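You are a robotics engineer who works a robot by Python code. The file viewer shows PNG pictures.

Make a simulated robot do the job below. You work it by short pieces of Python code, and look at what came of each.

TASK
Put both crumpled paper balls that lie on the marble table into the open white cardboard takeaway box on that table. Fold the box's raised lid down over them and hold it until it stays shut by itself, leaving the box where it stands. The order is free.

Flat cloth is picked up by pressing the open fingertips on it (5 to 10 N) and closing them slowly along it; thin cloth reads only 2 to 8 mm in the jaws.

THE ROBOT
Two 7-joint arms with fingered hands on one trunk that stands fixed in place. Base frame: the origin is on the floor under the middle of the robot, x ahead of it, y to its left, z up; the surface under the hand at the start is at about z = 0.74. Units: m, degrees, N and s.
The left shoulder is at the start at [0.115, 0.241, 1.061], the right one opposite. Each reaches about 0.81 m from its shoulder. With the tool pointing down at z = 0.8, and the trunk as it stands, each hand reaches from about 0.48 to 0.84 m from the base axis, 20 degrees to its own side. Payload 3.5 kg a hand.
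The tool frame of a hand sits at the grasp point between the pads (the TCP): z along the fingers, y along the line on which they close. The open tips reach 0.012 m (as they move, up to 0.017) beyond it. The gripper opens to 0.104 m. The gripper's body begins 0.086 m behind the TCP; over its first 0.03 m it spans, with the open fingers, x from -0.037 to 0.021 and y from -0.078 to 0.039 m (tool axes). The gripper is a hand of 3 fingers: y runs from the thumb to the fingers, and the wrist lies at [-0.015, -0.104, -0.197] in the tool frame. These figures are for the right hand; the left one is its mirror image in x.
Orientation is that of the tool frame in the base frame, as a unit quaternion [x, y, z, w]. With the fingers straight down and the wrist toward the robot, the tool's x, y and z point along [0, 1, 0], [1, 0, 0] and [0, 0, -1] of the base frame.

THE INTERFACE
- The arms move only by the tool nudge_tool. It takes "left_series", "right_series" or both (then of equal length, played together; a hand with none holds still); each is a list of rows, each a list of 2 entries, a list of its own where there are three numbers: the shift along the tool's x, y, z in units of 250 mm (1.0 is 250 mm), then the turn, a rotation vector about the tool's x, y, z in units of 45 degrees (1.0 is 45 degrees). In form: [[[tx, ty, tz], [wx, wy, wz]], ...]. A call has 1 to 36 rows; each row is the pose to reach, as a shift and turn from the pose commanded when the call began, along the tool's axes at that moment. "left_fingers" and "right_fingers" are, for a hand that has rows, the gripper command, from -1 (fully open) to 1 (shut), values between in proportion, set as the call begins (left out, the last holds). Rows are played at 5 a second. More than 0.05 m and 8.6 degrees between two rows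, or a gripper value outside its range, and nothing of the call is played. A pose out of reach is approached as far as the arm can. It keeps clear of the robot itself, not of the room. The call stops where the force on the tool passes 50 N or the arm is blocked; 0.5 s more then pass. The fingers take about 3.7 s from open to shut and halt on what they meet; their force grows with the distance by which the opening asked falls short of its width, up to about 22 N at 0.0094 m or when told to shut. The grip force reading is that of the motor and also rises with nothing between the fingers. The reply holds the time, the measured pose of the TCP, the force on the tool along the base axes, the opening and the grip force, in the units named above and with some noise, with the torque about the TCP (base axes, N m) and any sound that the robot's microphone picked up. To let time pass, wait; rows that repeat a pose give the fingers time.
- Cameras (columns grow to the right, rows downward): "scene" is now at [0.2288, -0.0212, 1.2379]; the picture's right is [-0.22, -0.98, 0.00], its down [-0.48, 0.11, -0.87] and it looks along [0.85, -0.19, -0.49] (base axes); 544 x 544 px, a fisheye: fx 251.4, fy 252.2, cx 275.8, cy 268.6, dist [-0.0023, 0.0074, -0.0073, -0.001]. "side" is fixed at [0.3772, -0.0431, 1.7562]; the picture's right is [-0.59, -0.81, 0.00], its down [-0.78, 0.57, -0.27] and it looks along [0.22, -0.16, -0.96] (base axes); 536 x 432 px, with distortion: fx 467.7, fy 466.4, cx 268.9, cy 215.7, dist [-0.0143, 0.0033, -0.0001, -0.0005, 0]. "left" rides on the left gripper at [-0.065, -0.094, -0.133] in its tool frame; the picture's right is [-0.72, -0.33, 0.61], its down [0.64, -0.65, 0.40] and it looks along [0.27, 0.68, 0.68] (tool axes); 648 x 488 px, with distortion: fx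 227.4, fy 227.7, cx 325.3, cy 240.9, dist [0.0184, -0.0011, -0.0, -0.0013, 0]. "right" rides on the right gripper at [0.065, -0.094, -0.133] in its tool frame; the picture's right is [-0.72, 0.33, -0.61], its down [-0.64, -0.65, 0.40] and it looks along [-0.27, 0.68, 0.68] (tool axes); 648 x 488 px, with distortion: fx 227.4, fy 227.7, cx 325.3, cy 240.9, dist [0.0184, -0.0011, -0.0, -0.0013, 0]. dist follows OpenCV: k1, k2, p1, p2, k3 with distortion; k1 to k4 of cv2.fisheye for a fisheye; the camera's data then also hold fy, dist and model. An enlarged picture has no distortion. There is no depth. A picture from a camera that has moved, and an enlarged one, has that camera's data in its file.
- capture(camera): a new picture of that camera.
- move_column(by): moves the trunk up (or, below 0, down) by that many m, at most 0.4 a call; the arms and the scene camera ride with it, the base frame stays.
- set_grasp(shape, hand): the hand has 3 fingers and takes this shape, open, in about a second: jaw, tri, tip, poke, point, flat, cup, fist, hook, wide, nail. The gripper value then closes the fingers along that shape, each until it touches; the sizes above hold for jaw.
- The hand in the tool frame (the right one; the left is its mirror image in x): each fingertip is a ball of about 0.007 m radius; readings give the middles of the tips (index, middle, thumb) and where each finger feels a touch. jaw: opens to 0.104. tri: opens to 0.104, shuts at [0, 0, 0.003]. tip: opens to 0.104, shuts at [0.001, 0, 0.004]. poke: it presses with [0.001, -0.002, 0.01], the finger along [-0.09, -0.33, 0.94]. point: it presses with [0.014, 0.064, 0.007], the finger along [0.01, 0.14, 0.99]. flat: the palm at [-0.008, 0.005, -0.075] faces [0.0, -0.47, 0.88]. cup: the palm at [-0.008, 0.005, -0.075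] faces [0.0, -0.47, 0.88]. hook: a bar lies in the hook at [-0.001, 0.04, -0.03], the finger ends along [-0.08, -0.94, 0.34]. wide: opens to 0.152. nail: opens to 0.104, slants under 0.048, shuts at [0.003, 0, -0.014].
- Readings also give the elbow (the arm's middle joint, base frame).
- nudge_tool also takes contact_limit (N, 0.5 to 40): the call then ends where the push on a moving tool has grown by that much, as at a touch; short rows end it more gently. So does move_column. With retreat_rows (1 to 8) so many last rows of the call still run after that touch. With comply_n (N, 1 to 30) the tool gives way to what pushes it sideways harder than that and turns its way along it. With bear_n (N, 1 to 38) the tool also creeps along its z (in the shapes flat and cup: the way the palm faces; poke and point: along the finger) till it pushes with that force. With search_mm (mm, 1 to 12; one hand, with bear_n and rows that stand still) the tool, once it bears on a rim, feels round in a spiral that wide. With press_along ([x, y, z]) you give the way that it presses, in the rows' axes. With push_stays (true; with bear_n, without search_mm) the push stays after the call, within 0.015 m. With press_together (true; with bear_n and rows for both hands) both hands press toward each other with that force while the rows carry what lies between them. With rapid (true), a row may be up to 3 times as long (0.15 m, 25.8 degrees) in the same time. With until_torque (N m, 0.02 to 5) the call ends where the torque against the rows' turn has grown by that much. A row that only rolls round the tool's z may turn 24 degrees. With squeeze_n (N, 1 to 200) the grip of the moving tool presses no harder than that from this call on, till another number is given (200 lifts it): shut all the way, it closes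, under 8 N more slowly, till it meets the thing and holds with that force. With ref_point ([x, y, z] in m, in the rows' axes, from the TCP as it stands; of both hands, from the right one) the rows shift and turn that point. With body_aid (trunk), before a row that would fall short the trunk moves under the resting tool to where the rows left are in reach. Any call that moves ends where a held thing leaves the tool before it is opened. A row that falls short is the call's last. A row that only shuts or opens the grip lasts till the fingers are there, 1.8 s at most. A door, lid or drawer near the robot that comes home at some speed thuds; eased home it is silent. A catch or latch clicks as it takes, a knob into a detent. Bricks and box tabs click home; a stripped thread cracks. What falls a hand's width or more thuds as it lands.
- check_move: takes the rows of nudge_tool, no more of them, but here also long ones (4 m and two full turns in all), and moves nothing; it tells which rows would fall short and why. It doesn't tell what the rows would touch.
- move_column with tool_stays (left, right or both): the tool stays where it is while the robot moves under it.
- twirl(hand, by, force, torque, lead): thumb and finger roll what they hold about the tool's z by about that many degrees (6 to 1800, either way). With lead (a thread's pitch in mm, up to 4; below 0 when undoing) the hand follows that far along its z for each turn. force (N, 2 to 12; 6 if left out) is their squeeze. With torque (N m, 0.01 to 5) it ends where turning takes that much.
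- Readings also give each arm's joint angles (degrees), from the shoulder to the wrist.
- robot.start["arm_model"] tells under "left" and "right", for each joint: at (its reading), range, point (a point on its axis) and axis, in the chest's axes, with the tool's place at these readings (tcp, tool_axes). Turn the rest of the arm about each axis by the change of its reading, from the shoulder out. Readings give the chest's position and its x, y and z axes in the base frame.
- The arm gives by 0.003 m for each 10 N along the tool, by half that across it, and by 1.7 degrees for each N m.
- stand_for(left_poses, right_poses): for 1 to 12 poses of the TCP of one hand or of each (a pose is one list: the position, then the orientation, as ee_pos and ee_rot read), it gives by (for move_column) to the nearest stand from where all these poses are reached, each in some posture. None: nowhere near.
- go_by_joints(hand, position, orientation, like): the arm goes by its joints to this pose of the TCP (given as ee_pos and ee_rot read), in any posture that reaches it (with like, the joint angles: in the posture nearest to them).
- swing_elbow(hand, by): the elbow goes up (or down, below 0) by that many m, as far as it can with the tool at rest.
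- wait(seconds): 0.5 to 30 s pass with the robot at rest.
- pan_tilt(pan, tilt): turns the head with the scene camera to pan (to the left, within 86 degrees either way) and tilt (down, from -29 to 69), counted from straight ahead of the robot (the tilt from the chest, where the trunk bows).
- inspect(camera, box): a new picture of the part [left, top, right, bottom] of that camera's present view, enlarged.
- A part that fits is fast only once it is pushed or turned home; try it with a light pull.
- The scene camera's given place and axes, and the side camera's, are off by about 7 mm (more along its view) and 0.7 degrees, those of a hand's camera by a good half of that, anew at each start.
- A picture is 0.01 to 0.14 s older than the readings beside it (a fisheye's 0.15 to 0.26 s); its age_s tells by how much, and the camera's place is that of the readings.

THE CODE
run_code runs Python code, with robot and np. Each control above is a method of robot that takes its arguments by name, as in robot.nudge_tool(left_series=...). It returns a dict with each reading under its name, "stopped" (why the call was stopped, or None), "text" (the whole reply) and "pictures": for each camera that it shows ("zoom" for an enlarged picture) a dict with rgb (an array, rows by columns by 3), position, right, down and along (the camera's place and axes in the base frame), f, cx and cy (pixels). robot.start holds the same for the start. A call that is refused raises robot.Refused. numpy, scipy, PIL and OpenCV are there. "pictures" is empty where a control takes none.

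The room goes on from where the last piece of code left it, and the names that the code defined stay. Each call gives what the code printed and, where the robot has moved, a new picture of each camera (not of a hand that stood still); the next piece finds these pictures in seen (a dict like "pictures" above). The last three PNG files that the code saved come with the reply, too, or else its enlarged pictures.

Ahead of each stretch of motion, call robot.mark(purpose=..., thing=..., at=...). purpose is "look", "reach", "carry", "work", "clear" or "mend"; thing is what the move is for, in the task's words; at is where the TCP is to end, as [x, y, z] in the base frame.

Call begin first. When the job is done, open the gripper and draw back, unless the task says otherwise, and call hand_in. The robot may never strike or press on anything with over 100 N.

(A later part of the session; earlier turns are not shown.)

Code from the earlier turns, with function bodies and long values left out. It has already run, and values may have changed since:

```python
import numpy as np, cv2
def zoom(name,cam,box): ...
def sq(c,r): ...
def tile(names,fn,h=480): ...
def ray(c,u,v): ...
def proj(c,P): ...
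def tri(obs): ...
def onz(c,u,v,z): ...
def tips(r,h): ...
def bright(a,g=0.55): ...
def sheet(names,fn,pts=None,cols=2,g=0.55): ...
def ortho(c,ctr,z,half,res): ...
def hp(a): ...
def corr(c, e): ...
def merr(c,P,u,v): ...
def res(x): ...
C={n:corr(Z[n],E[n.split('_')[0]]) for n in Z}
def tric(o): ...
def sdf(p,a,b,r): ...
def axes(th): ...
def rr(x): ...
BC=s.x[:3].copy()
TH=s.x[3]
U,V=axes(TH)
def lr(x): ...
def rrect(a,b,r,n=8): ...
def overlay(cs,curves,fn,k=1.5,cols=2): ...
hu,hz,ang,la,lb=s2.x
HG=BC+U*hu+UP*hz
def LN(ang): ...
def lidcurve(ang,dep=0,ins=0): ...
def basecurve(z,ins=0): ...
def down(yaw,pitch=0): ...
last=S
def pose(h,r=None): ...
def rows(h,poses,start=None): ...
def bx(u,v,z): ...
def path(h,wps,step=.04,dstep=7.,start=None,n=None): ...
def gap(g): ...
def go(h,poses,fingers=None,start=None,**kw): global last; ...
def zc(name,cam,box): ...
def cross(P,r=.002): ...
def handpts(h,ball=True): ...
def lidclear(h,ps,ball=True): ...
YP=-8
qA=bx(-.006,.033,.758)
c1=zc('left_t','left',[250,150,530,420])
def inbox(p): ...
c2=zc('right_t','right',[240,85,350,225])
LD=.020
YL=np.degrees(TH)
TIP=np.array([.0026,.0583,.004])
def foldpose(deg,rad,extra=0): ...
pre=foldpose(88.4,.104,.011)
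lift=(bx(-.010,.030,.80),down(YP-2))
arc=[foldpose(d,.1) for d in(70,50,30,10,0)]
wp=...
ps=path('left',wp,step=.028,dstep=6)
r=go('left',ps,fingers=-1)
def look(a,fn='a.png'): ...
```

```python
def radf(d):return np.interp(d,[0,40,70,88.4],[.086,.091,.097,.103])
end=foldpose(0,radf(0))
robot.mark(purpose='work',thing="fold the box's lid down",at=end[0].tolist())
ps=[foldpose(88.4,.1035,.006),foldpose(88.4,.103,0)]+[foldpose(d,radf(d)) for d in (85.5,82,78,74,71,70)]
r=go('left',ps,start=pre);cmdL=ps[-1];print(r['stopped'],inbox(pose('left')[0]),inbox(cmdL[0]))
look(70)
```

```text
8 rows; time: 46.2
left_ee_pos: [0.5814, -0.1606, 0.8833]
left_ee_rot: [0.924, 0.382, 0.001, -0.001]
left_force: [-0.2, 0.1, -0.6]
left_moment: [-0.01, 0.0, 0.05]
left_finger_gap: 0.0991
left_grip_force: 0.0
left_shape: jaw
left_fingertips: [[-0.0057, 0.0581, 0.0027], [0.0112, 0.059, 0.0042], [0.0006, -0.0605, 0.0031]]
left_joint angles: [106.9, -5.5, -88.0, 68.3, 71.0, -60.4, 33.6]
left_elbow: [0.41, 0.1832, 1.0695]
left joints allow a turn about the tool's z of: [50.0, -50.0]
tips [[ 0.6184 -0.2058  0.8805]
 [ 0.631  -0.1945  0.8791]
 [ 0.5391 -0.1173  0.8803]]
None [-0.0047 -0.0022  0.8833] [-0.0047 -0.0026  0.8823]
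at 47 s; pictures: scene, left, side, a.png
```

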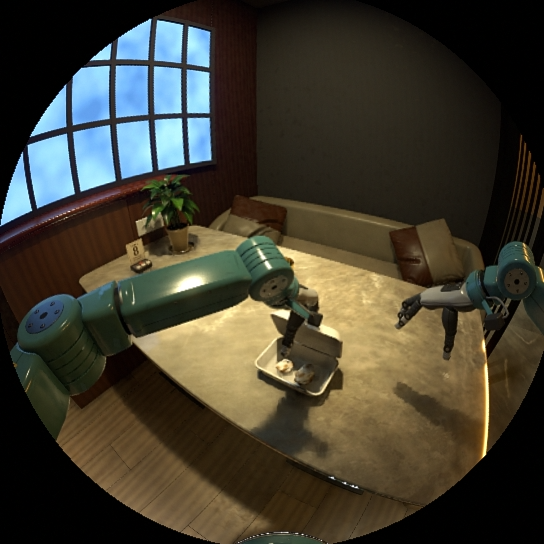

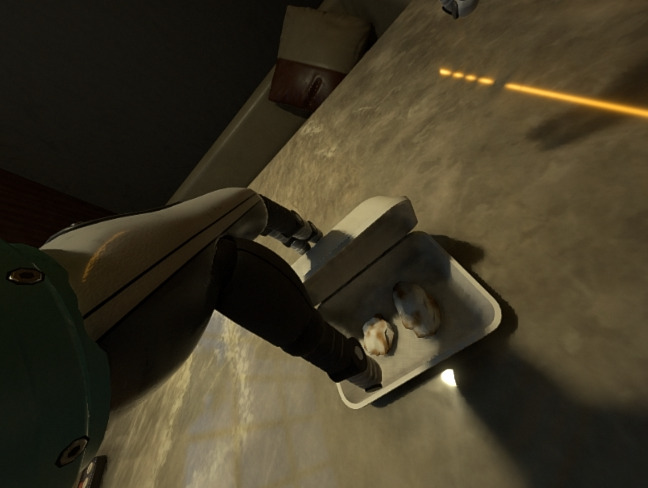

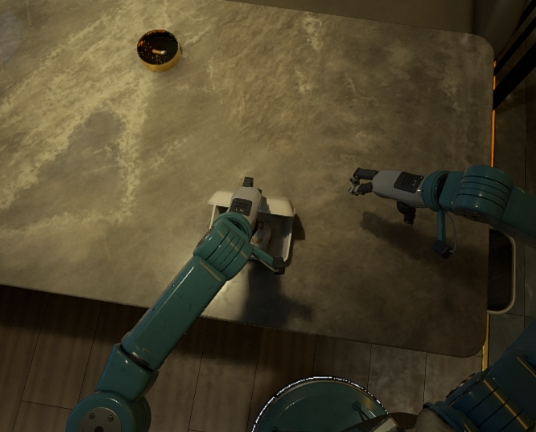

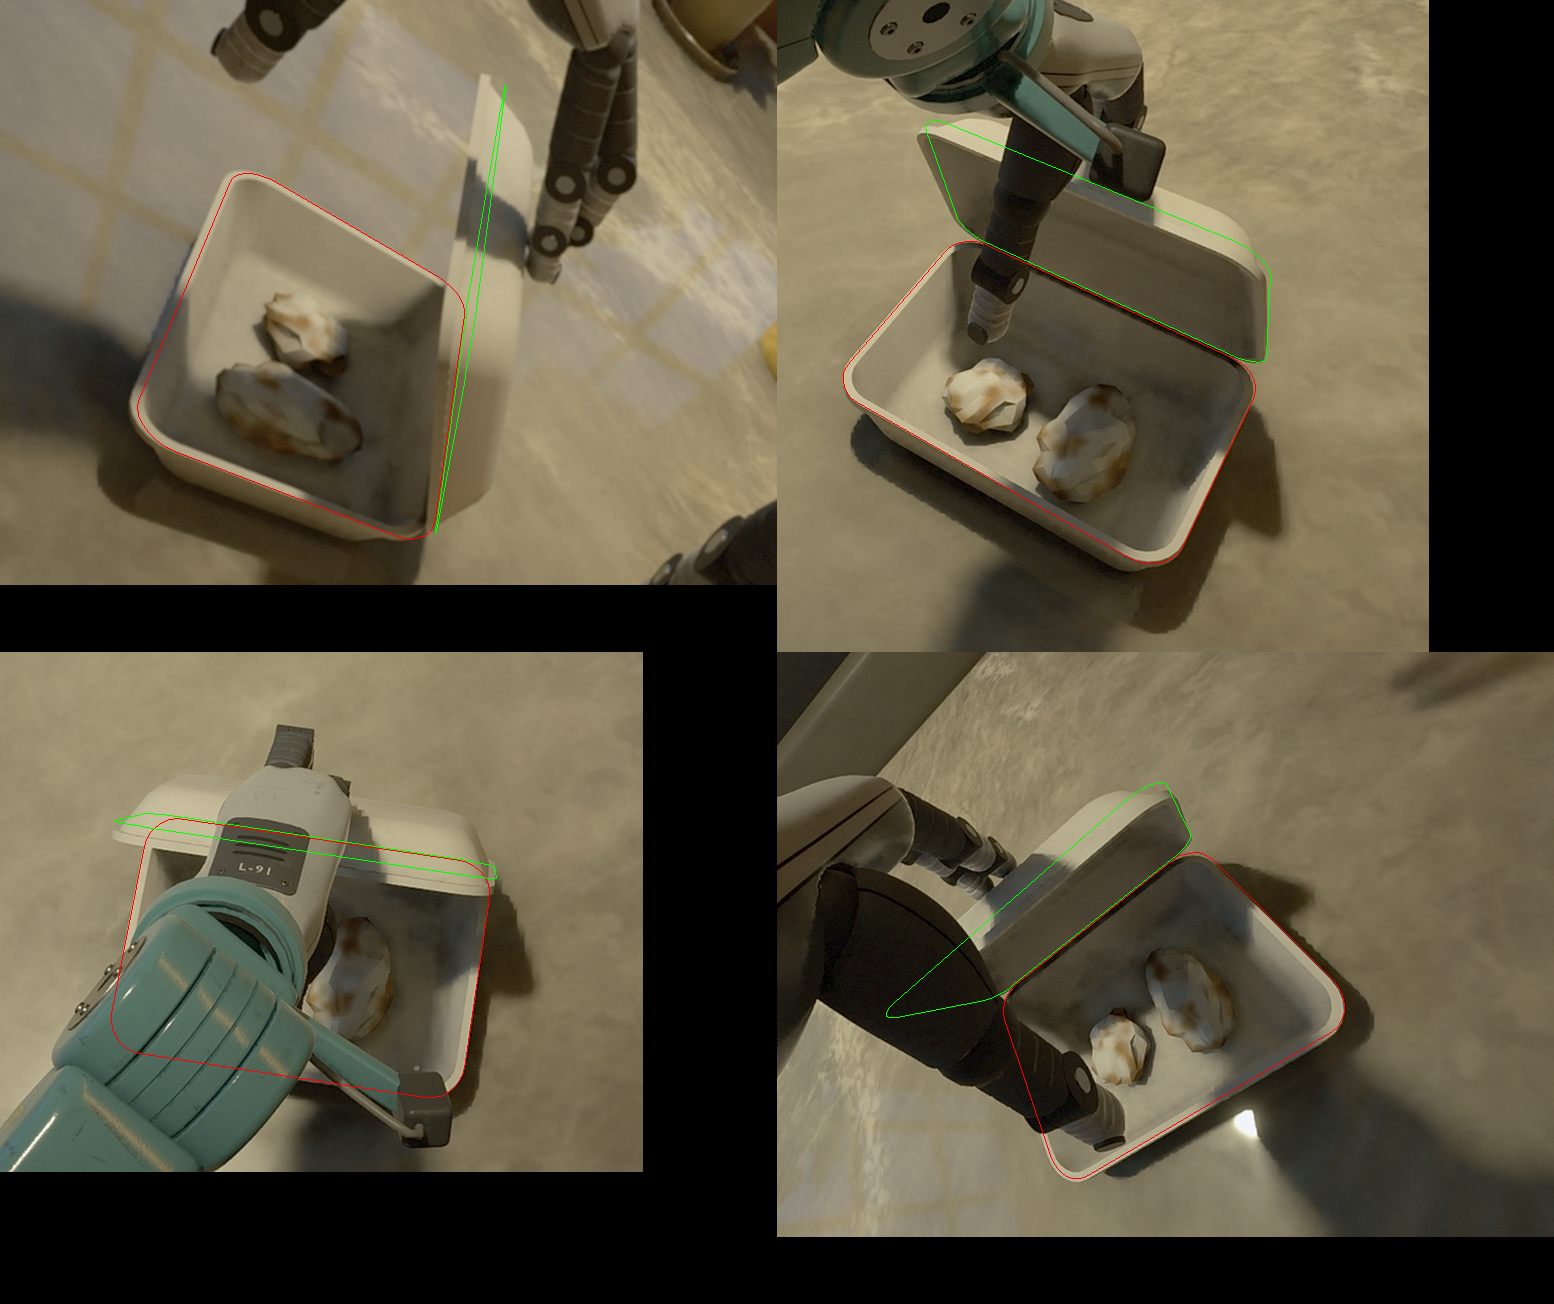

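```python
robot.mark(purpose='work',thing="fold the box's lid down",at=end[0].tolist())
ps=[foldpose(d,radf(d)) for d in (67.5,63,57.5,52,46,40,34,28,22.5,17.5,13.5,11,10)]
r=go('left',ps,start=cmdL);cmdL=ps[-1];print(r['stopped'],inbox(pose('left')[0]),inbox(cmdL[0]))
look(10)
```

```text
13 rows; time: 50.3
left_ee_pos: [0.5287, -0.1105, 0.8242]
left_ee_rot: [0.924, 0.382, 0.001, -0.001]
left_force: [-0.5, 0.4, -0.4]
left_moment: [-0.02, 0.01, -0.02]
left_finger_gap: 0.0991
left_grip_force: 0.1
left_shape: jaw
left_fingertips: [[-0.0057, 0.0581, 0.0027], [0.0112, 0.059, 0.0042], [0.0006, -0.0605, 0.0031]]
left_joint angles: [102.1, 7.1, -93.6, 92.9, 59.1, -59.6, 49.3]
left_elbow: [0.4159, 0.2502, 1.0399]
left joints allow a turn about the tool's z of: [90.0, -90.0]
heard: thud
tips [[ 0.5657 -0.1557  0.8214]
 [ 0.5783 -0.1444  0.82  ]
 [ 0.4864 -0.0672  0.8212]]
None [-0.0774 -0.0039  0.8242] [-0.0782 -0.0026  0.8236]
at 51 s; pictures: scene, left, side, a.png
```

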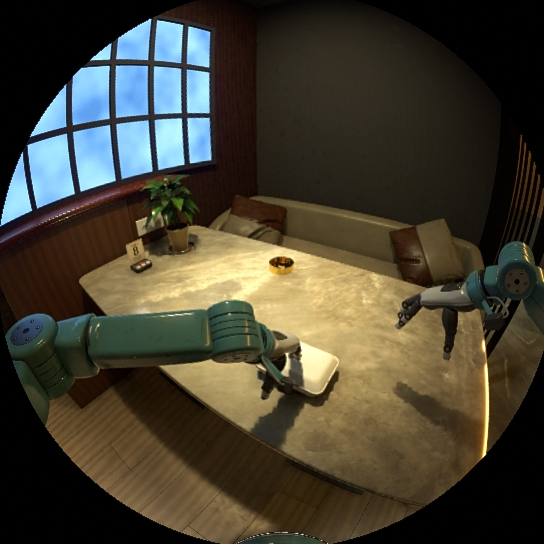

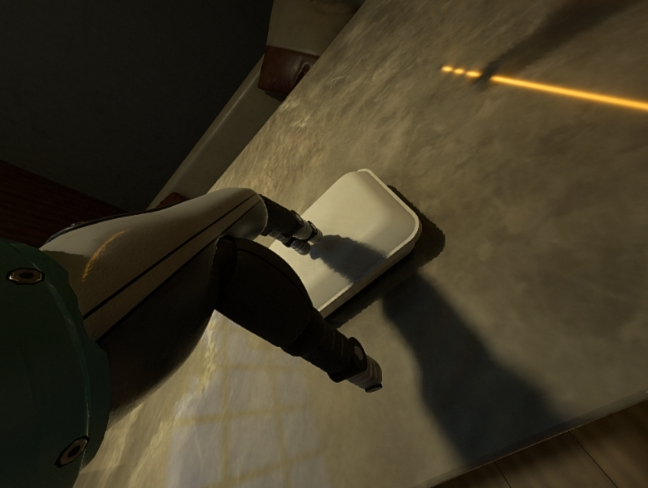

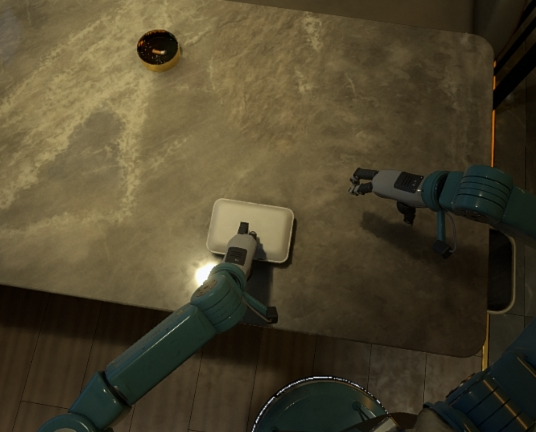

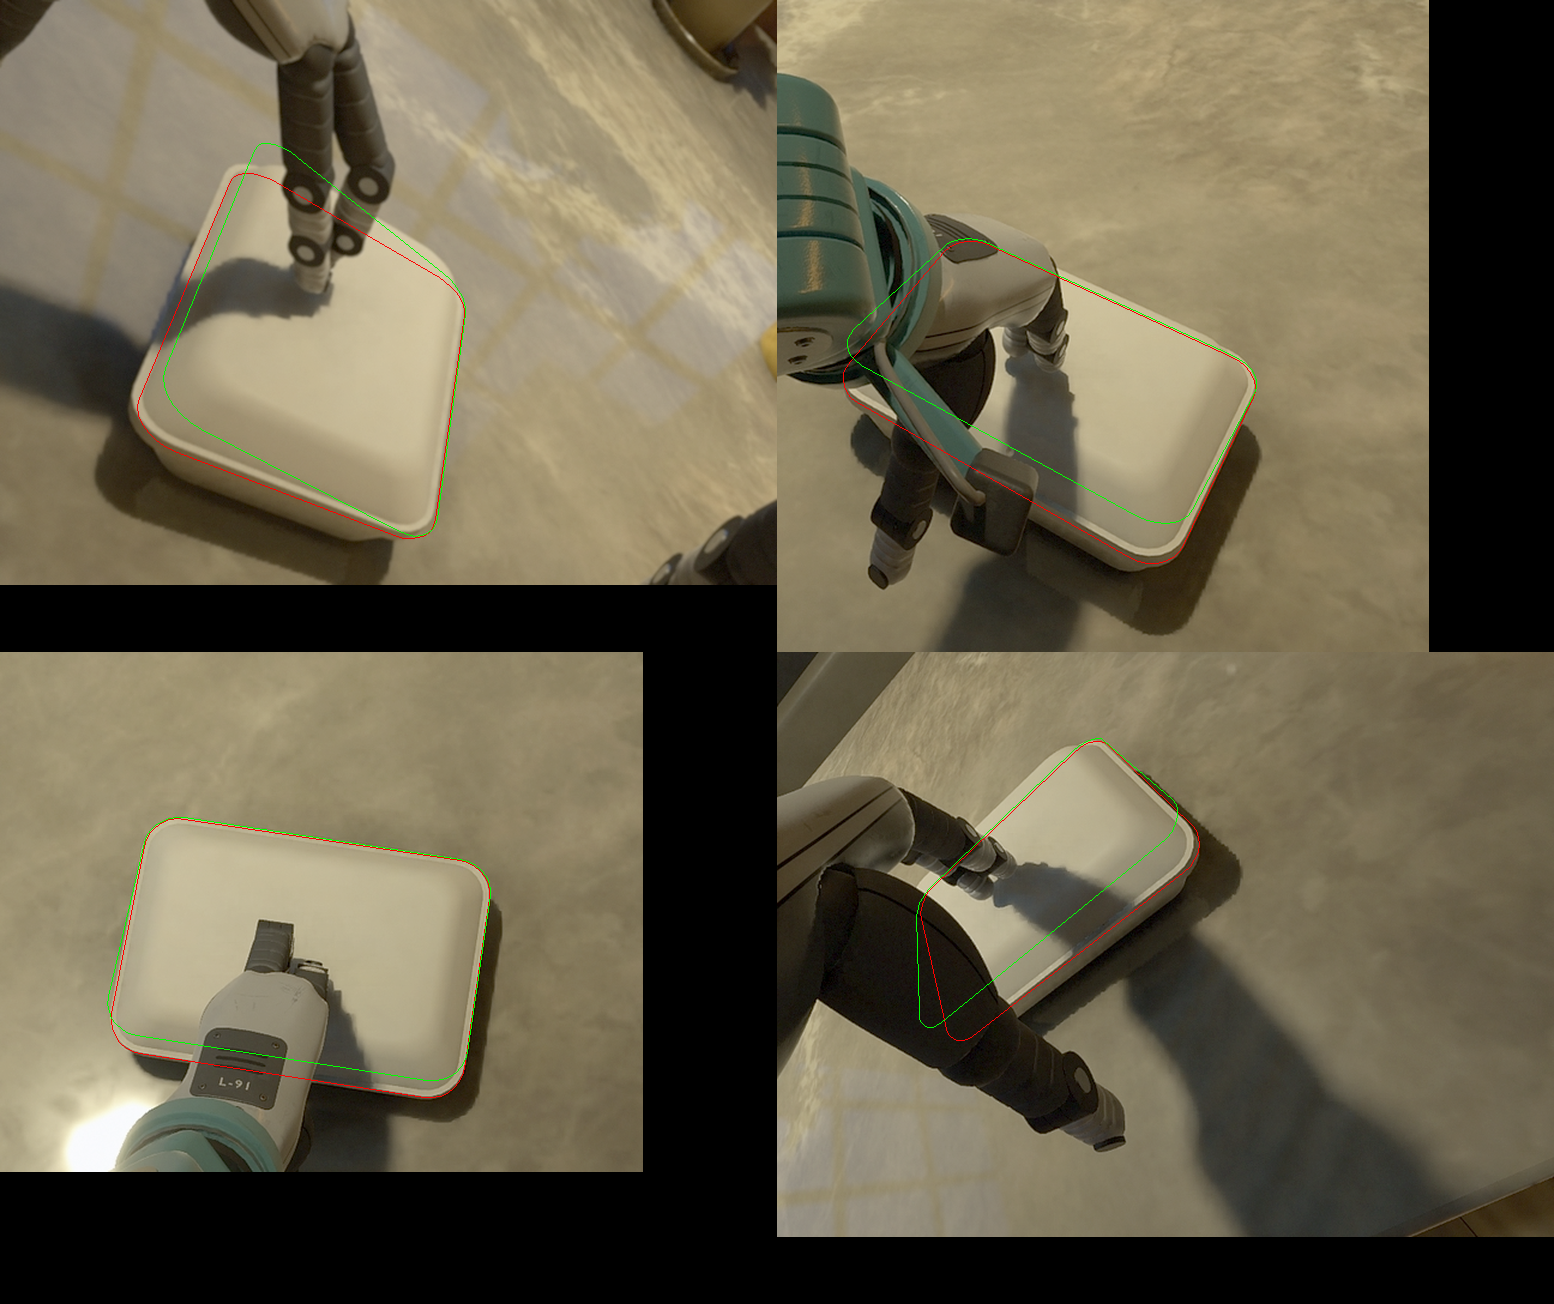

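```python
end=foldpose(0,.094,-.003)
robot.mark(purpose='work',thing="hold the box's lid shut",at=end[0].tolist())
ps=[foldpose(0,.087,.012),foldpose(0,.093,.009),foldpose(0,.094,.0065)]+[foldpose(0,.094,e) for e in np.arange(.005,-.0046,-.0012)]
r=go('left',ps,start=cmdL,contact_limit=2.5);print(r['stopped'],inbox(pose('left')[0]),inbox(tips(last,'left')))
last=robot.wait(seconds=4);print('\n'.join(l for l in last['text'].split('\n') if not l.startswith('right')))
def close(fn='a.png'):
    cs=[zc('right_t','right',[172,160,242,225]),zc('scene_t','scene',[290,360,345,405]),zc('left_t','left',[320,190,450,330]),zc('side_t','side',[195,170,315,280])]
    overlay(cs,[],fn,k=1.2);return cs
pressed=close()
```

```text
12 rows; time: 53.2
left_ee_pos: [0.5198, -0.101, 0.8167]
left_ee_rot: [0.924, 0.382, 0.003, 0.0]
left_force: [-0.2, -0.4, 0.9]
left_moment: [-0.04, -0.04, 0.01]
left_finger_gap: 0.0991
left_grip_force: 0.2
left_shape: jaw
left_fingertips: [[-0.0057, 0.0581, 0.0027], [0.0112, 0.059, 0.0042], [0.0006, -0.0605, 0.0031]]
left_touch: [-, [0.0069, 0.0617, 0.0118], -]
left_joint angles: [101.3, 9.1, -94.1, 96.6, 57.0, -60.1, 51.4]
left_elbow: [0.4174, 0.2593, 1.0384]
left joints allow a turn about the tool's z of: [100.0, -100.0]
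stopped in row 5 (left hand): the force on the tool changed by as much as was asked; the commanded pose now lies on the row's line, as far along as the tool got
tips [[ 0.5568 -0.1462  0.8141]
 [ 0.5694 -0.1349  0.8127]
 [ 0.4775 -0.0577  0.8135]]
stopped in row 5 (left hand): the force on the tool changed by as much as was asked; the commanded pose now lies on the row's line, as far along as the tool got [-0.0904 -0.0034  0.8167] [[-0.0323 -0.0093  0.8141]
 [-0.0313  0.0076  0.8127]
 [-0.1509 -0.0025  0.8135]]
time: 57.3
left_ee_pos: [0.5184, -0.0995, 0.8176]
left_ee_rot: [0.924, 0.381, 0.003, 0.001]
left_force: [-0.5, 0.4, 2.9]
left_mean force: [-0.04, 0.08, 0.66]
left_moment: [-0.11, -0.1, -0.02]
left_finger_gap: 0.0992
left_grip_force: 0.0
left_shape: jaw
left_fingertips: [[-0.0057, 0.0581, 0.0027], [0.0113, 0.0594, 0.0055], [0.0006, -0.0605, 0.0031]]
left_touch: [-, [0.0078, 0.062, 0.0116], -]
left_joint angles: [101.3, 9.1, -94.1, 96.6, 57.0, -60.0, 51.4]
left_elbow: [0.4174, 0.2593, 1.0384]
trunk travel left (down, up): [-0.16, 0.594]
chest position: [0.0969, 0.0005, 1.0664]
chest axes: [[0.964, 0.0, -0.2659], [0.0, 1.0, 0.0], [0.2659, 0.0, 0.964]]
head pan, tilt: [-12.6, 29.5]
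at 58 s; pictures: scene, left, side, a.png
```

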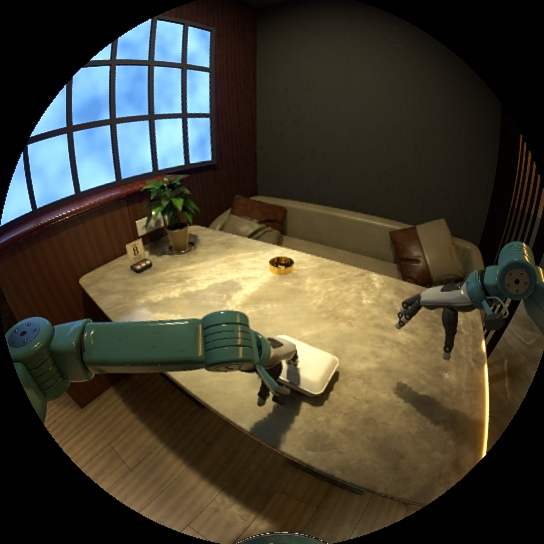

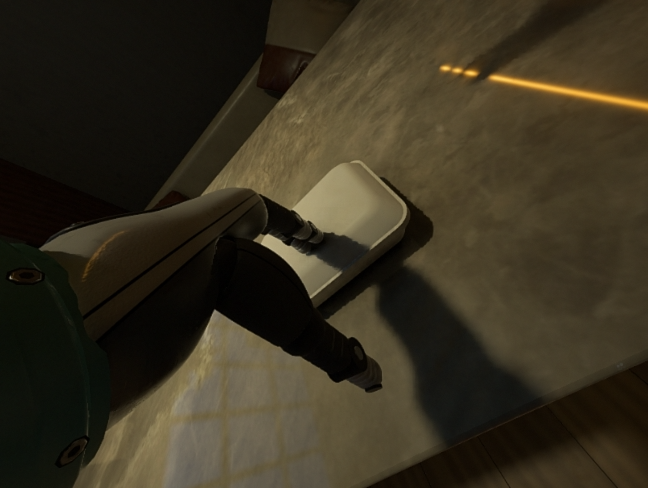

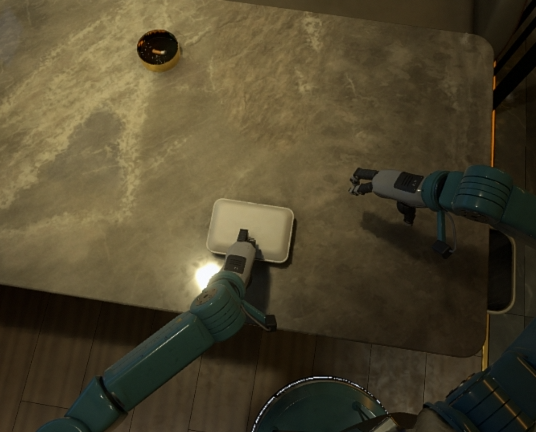

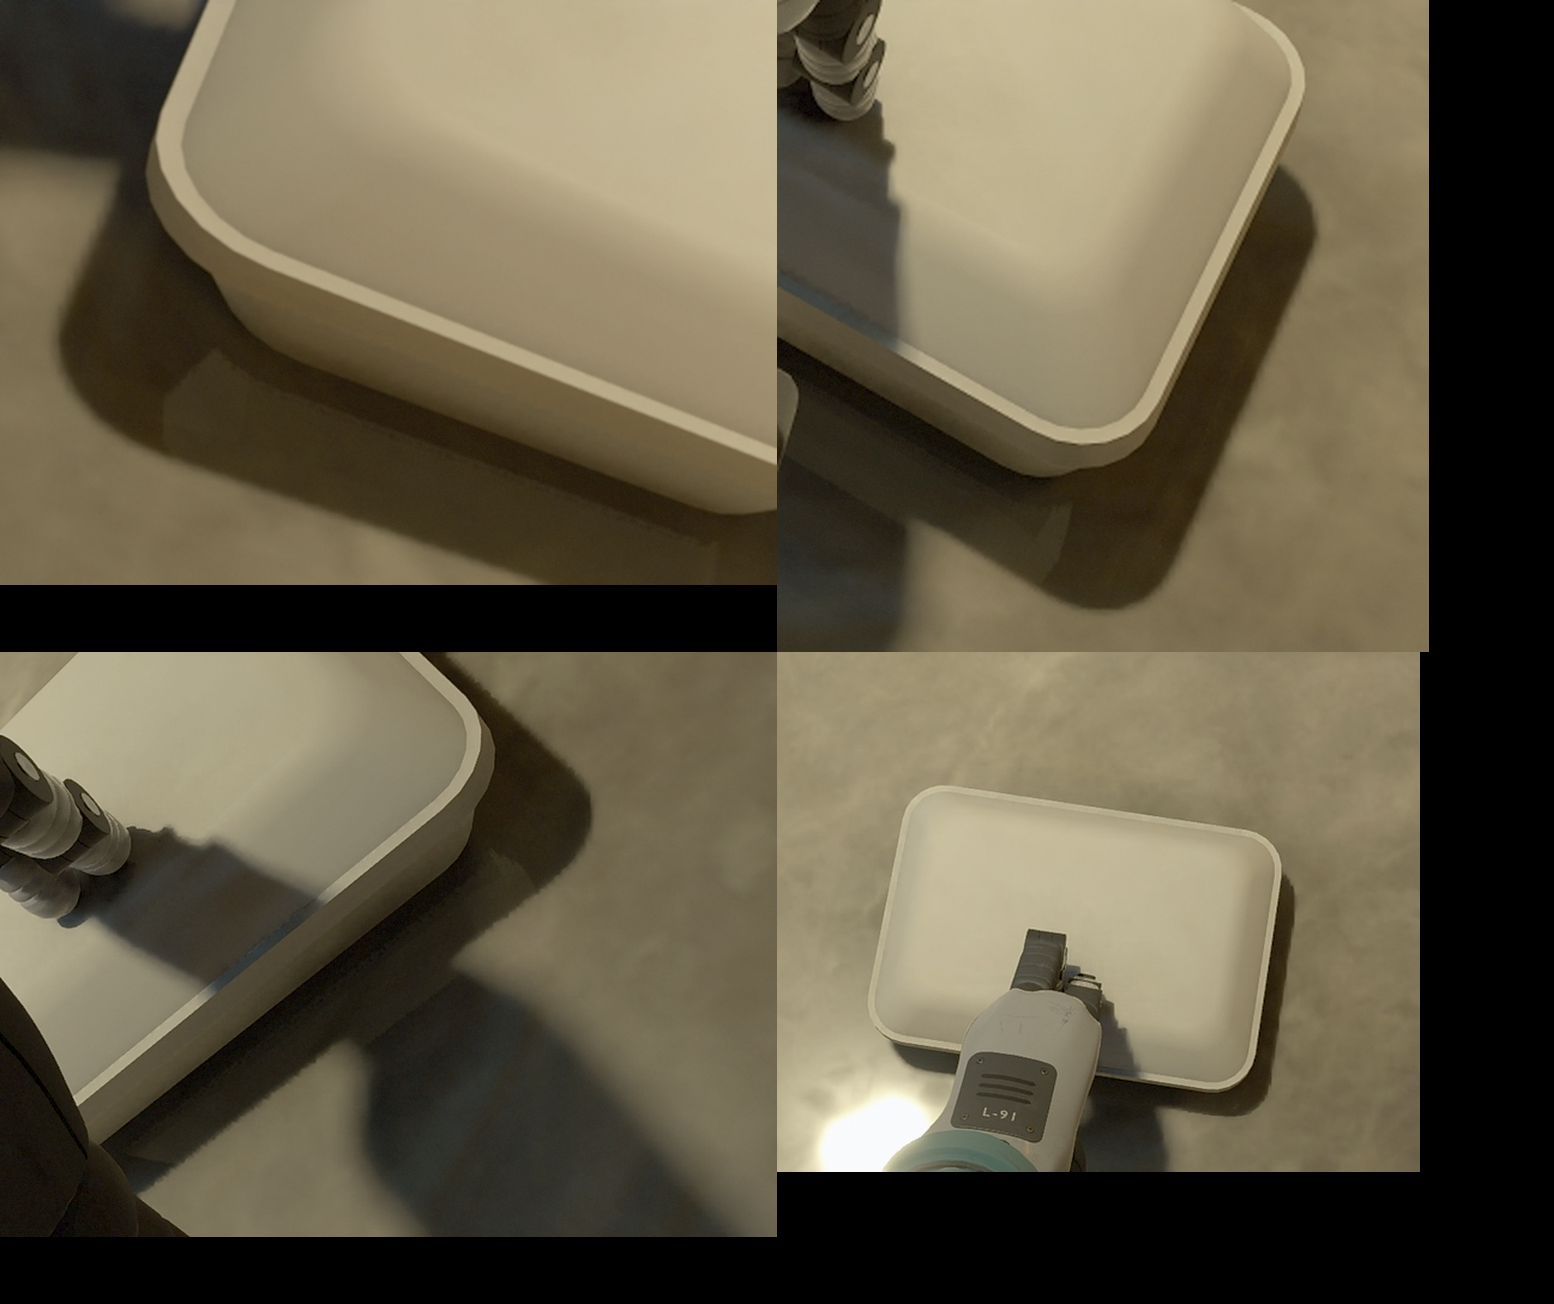

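```python
p0,r0=pose('left');restL=np.array([.51,.06,.96])
ps=path('left',[(p0+[0,.002,.04],down(YL)),(restL,down(-20))],step=.03)
robot.mark(purpose='clear',thing='the shut takeaway box',at=restL.tolist())
r=go('left',ps)
def close2(fn):
    cs=[zc('right_t','right',[172,160,242,225]),zc('scene_t','scene',[290,360,345,405]),zc('scene_t2','scene',[245,310,355,410]),zc('side_t','side',[195,170,315,280])]
    overlay(cs,[],fn,k=1.2);return cs
free1=close2('a.png')
```

```text
12 rows; time: 61.5
left_ee_pos: [0.5119, 0.0589, 0.9599]
left_ee_rot: [0.818, 0.575, -0.001, 0.001]
left_force: [0.0, 0.6, 0.9]
left_moment: [0.02, -0.04, -0.01]
left_finger_gap: 0.0991
left_grip_force: 0.0
left_shape: jaw
left_fingertips: [[-0.0057, 0.0581, 0.0027], [0.0105, 0.0599, 0.0033], [0.0006, -0.0605, 0.0031]]
left_joint angles: [117.1, 33.4, -83.1, 119.1, 70.9, -82.0, 67.8]
left_elbow: [0.3768, 0.3833, 1.1144]
left joints allow a turn about the tool's z of: [200.0, -150.0]
tips [[0.5646 0.0339 0.9572]
 [0.5718 0.0485 0.9566]
 [0.4552 0.0799 0.9568]]
at 62 s; pictures: scene, left, side, a.png
```

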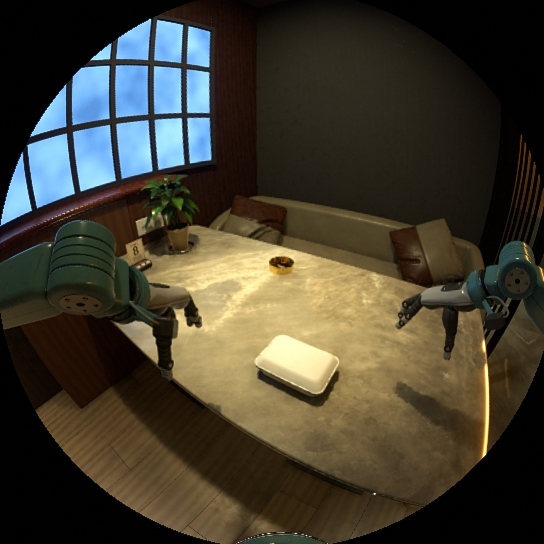

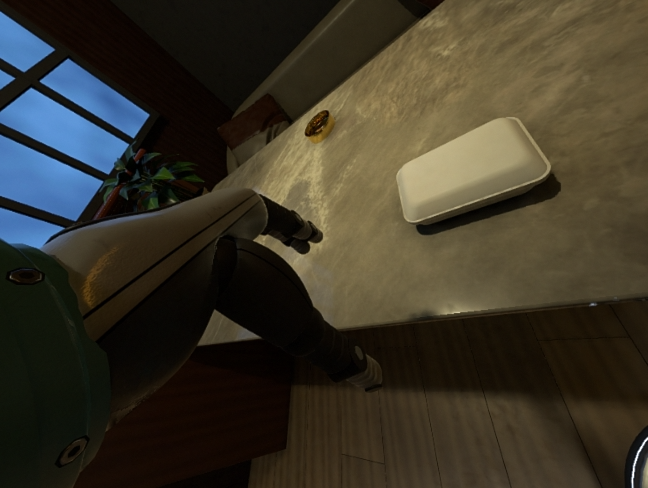

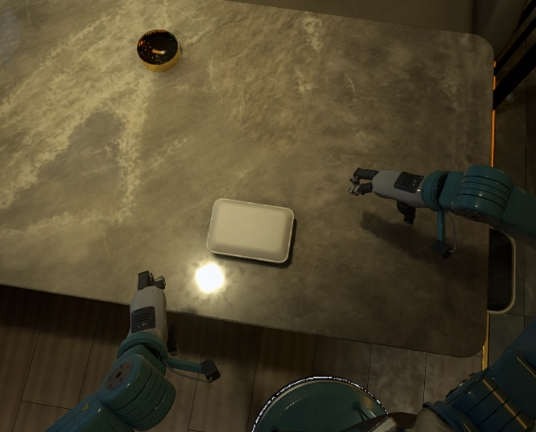

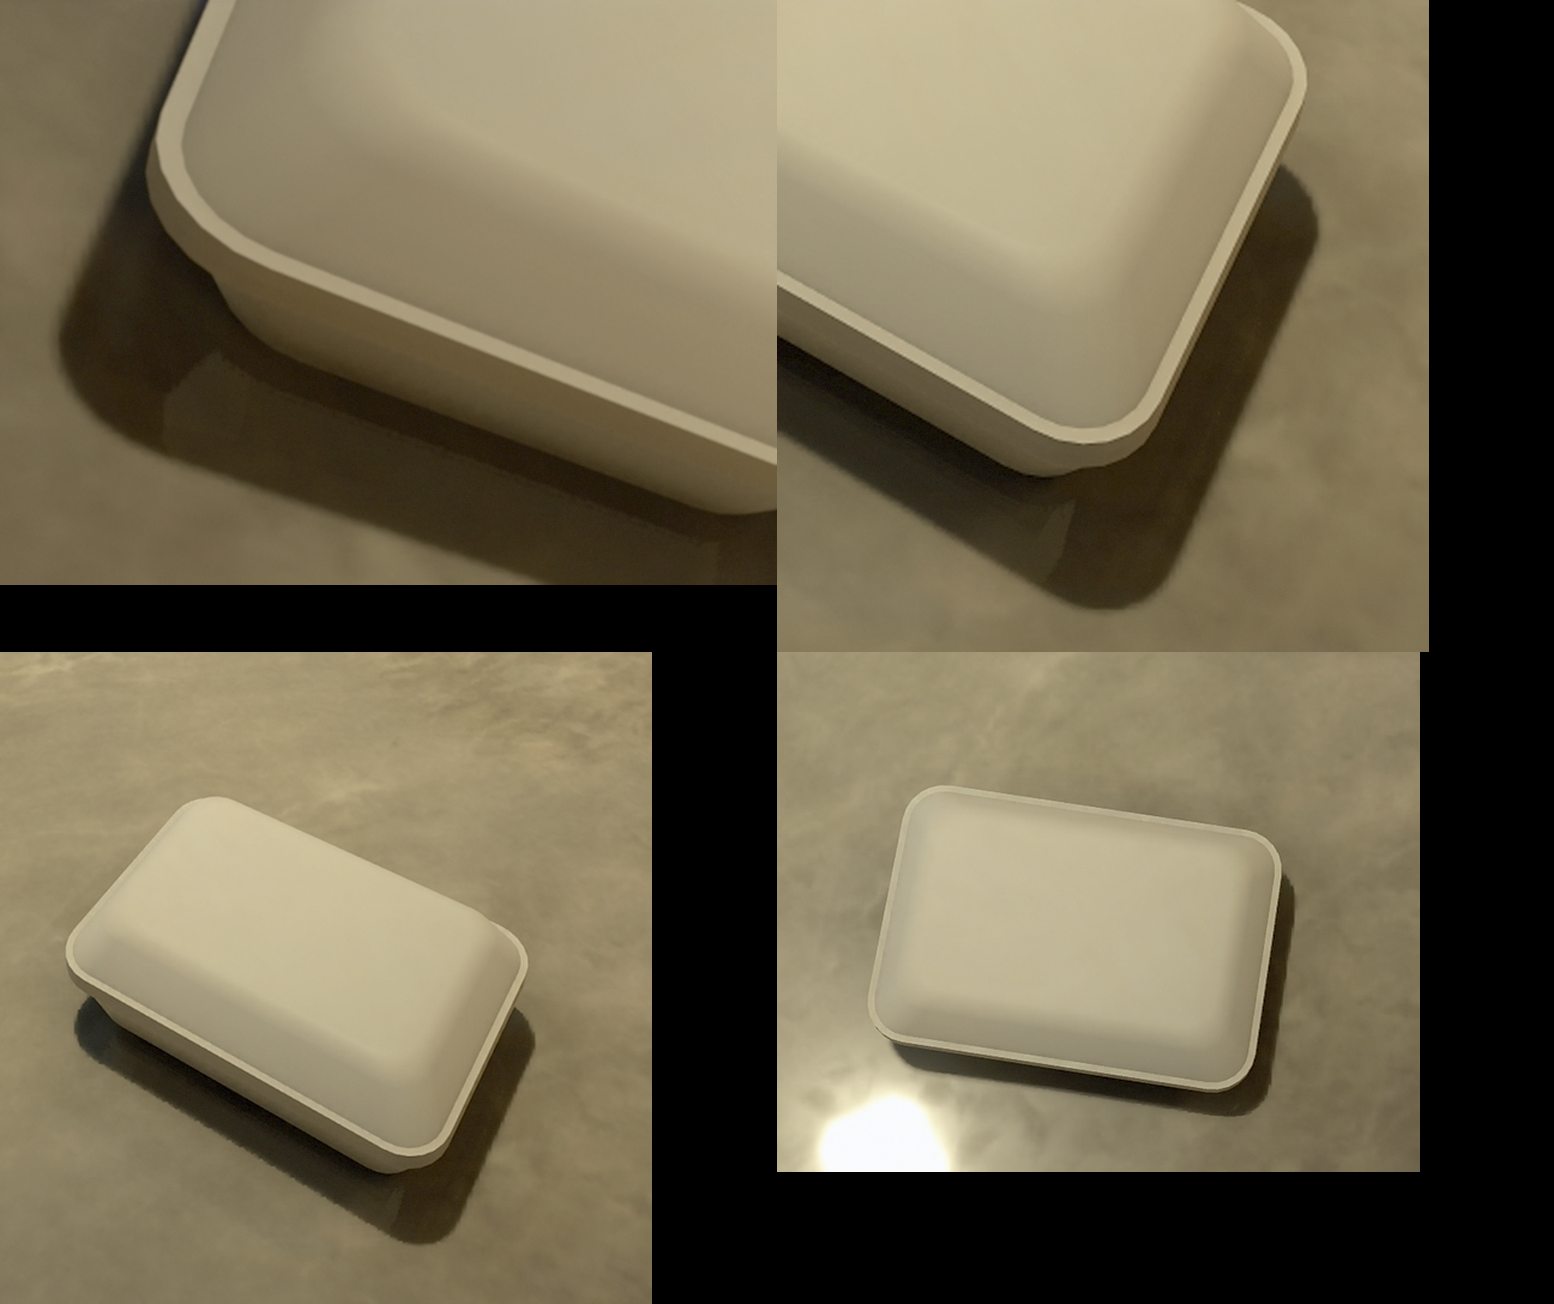

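```python
last=robot.wait(seconds=3);print(last['time'],last['left_finger_gap'],last['right_finger_gap'])
cs=[zc('right_t','right',[172,160,242,225]),zc('side_t','side',[195,170,315,280])]
overlay(cs[:1],[],'a.png',k=1.2,cols=1);overlay(cs[1:],[(basecurve(BC[2]),'red')],'b.png',k=1.2,cols=1)
```

```text
67.4 0.0991 0.0972
at 68 s; pictures: scene, side, a.png, b.png
```

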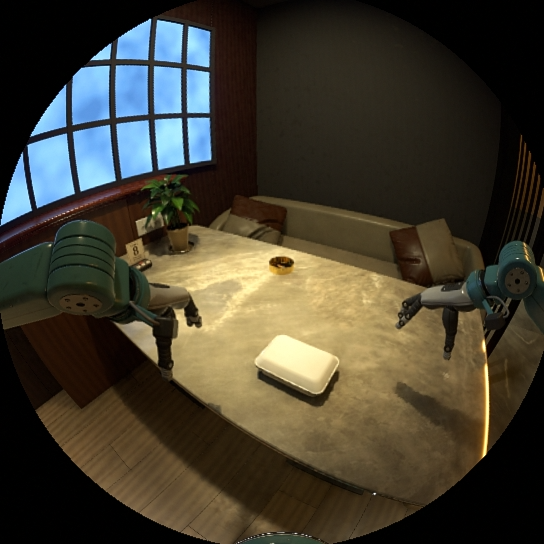

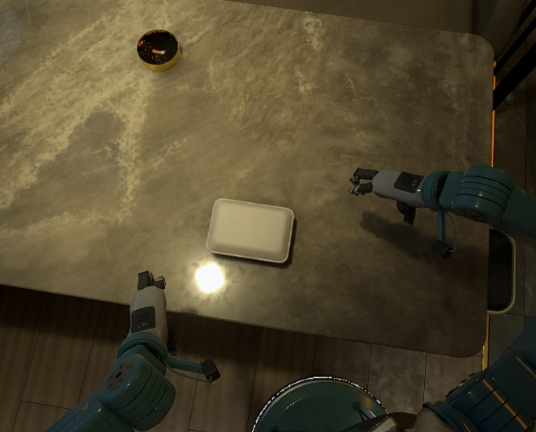

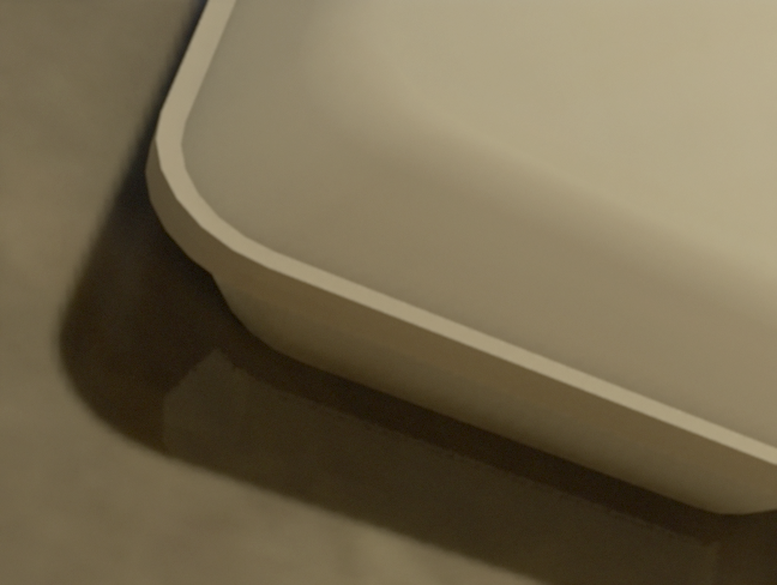

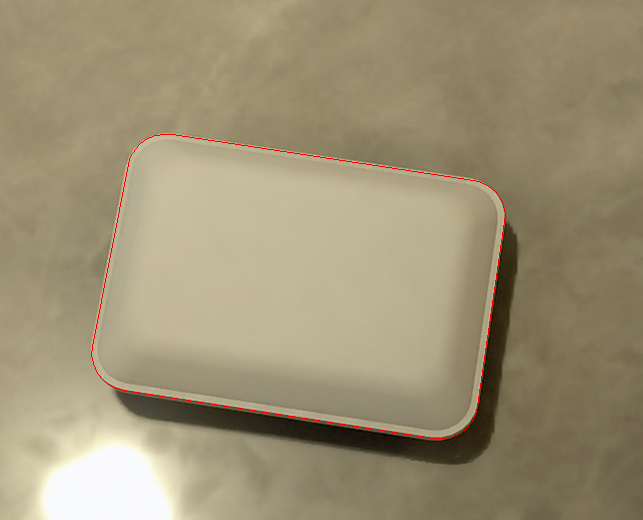

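Request:
hand_in()

```text
Handed in.
```

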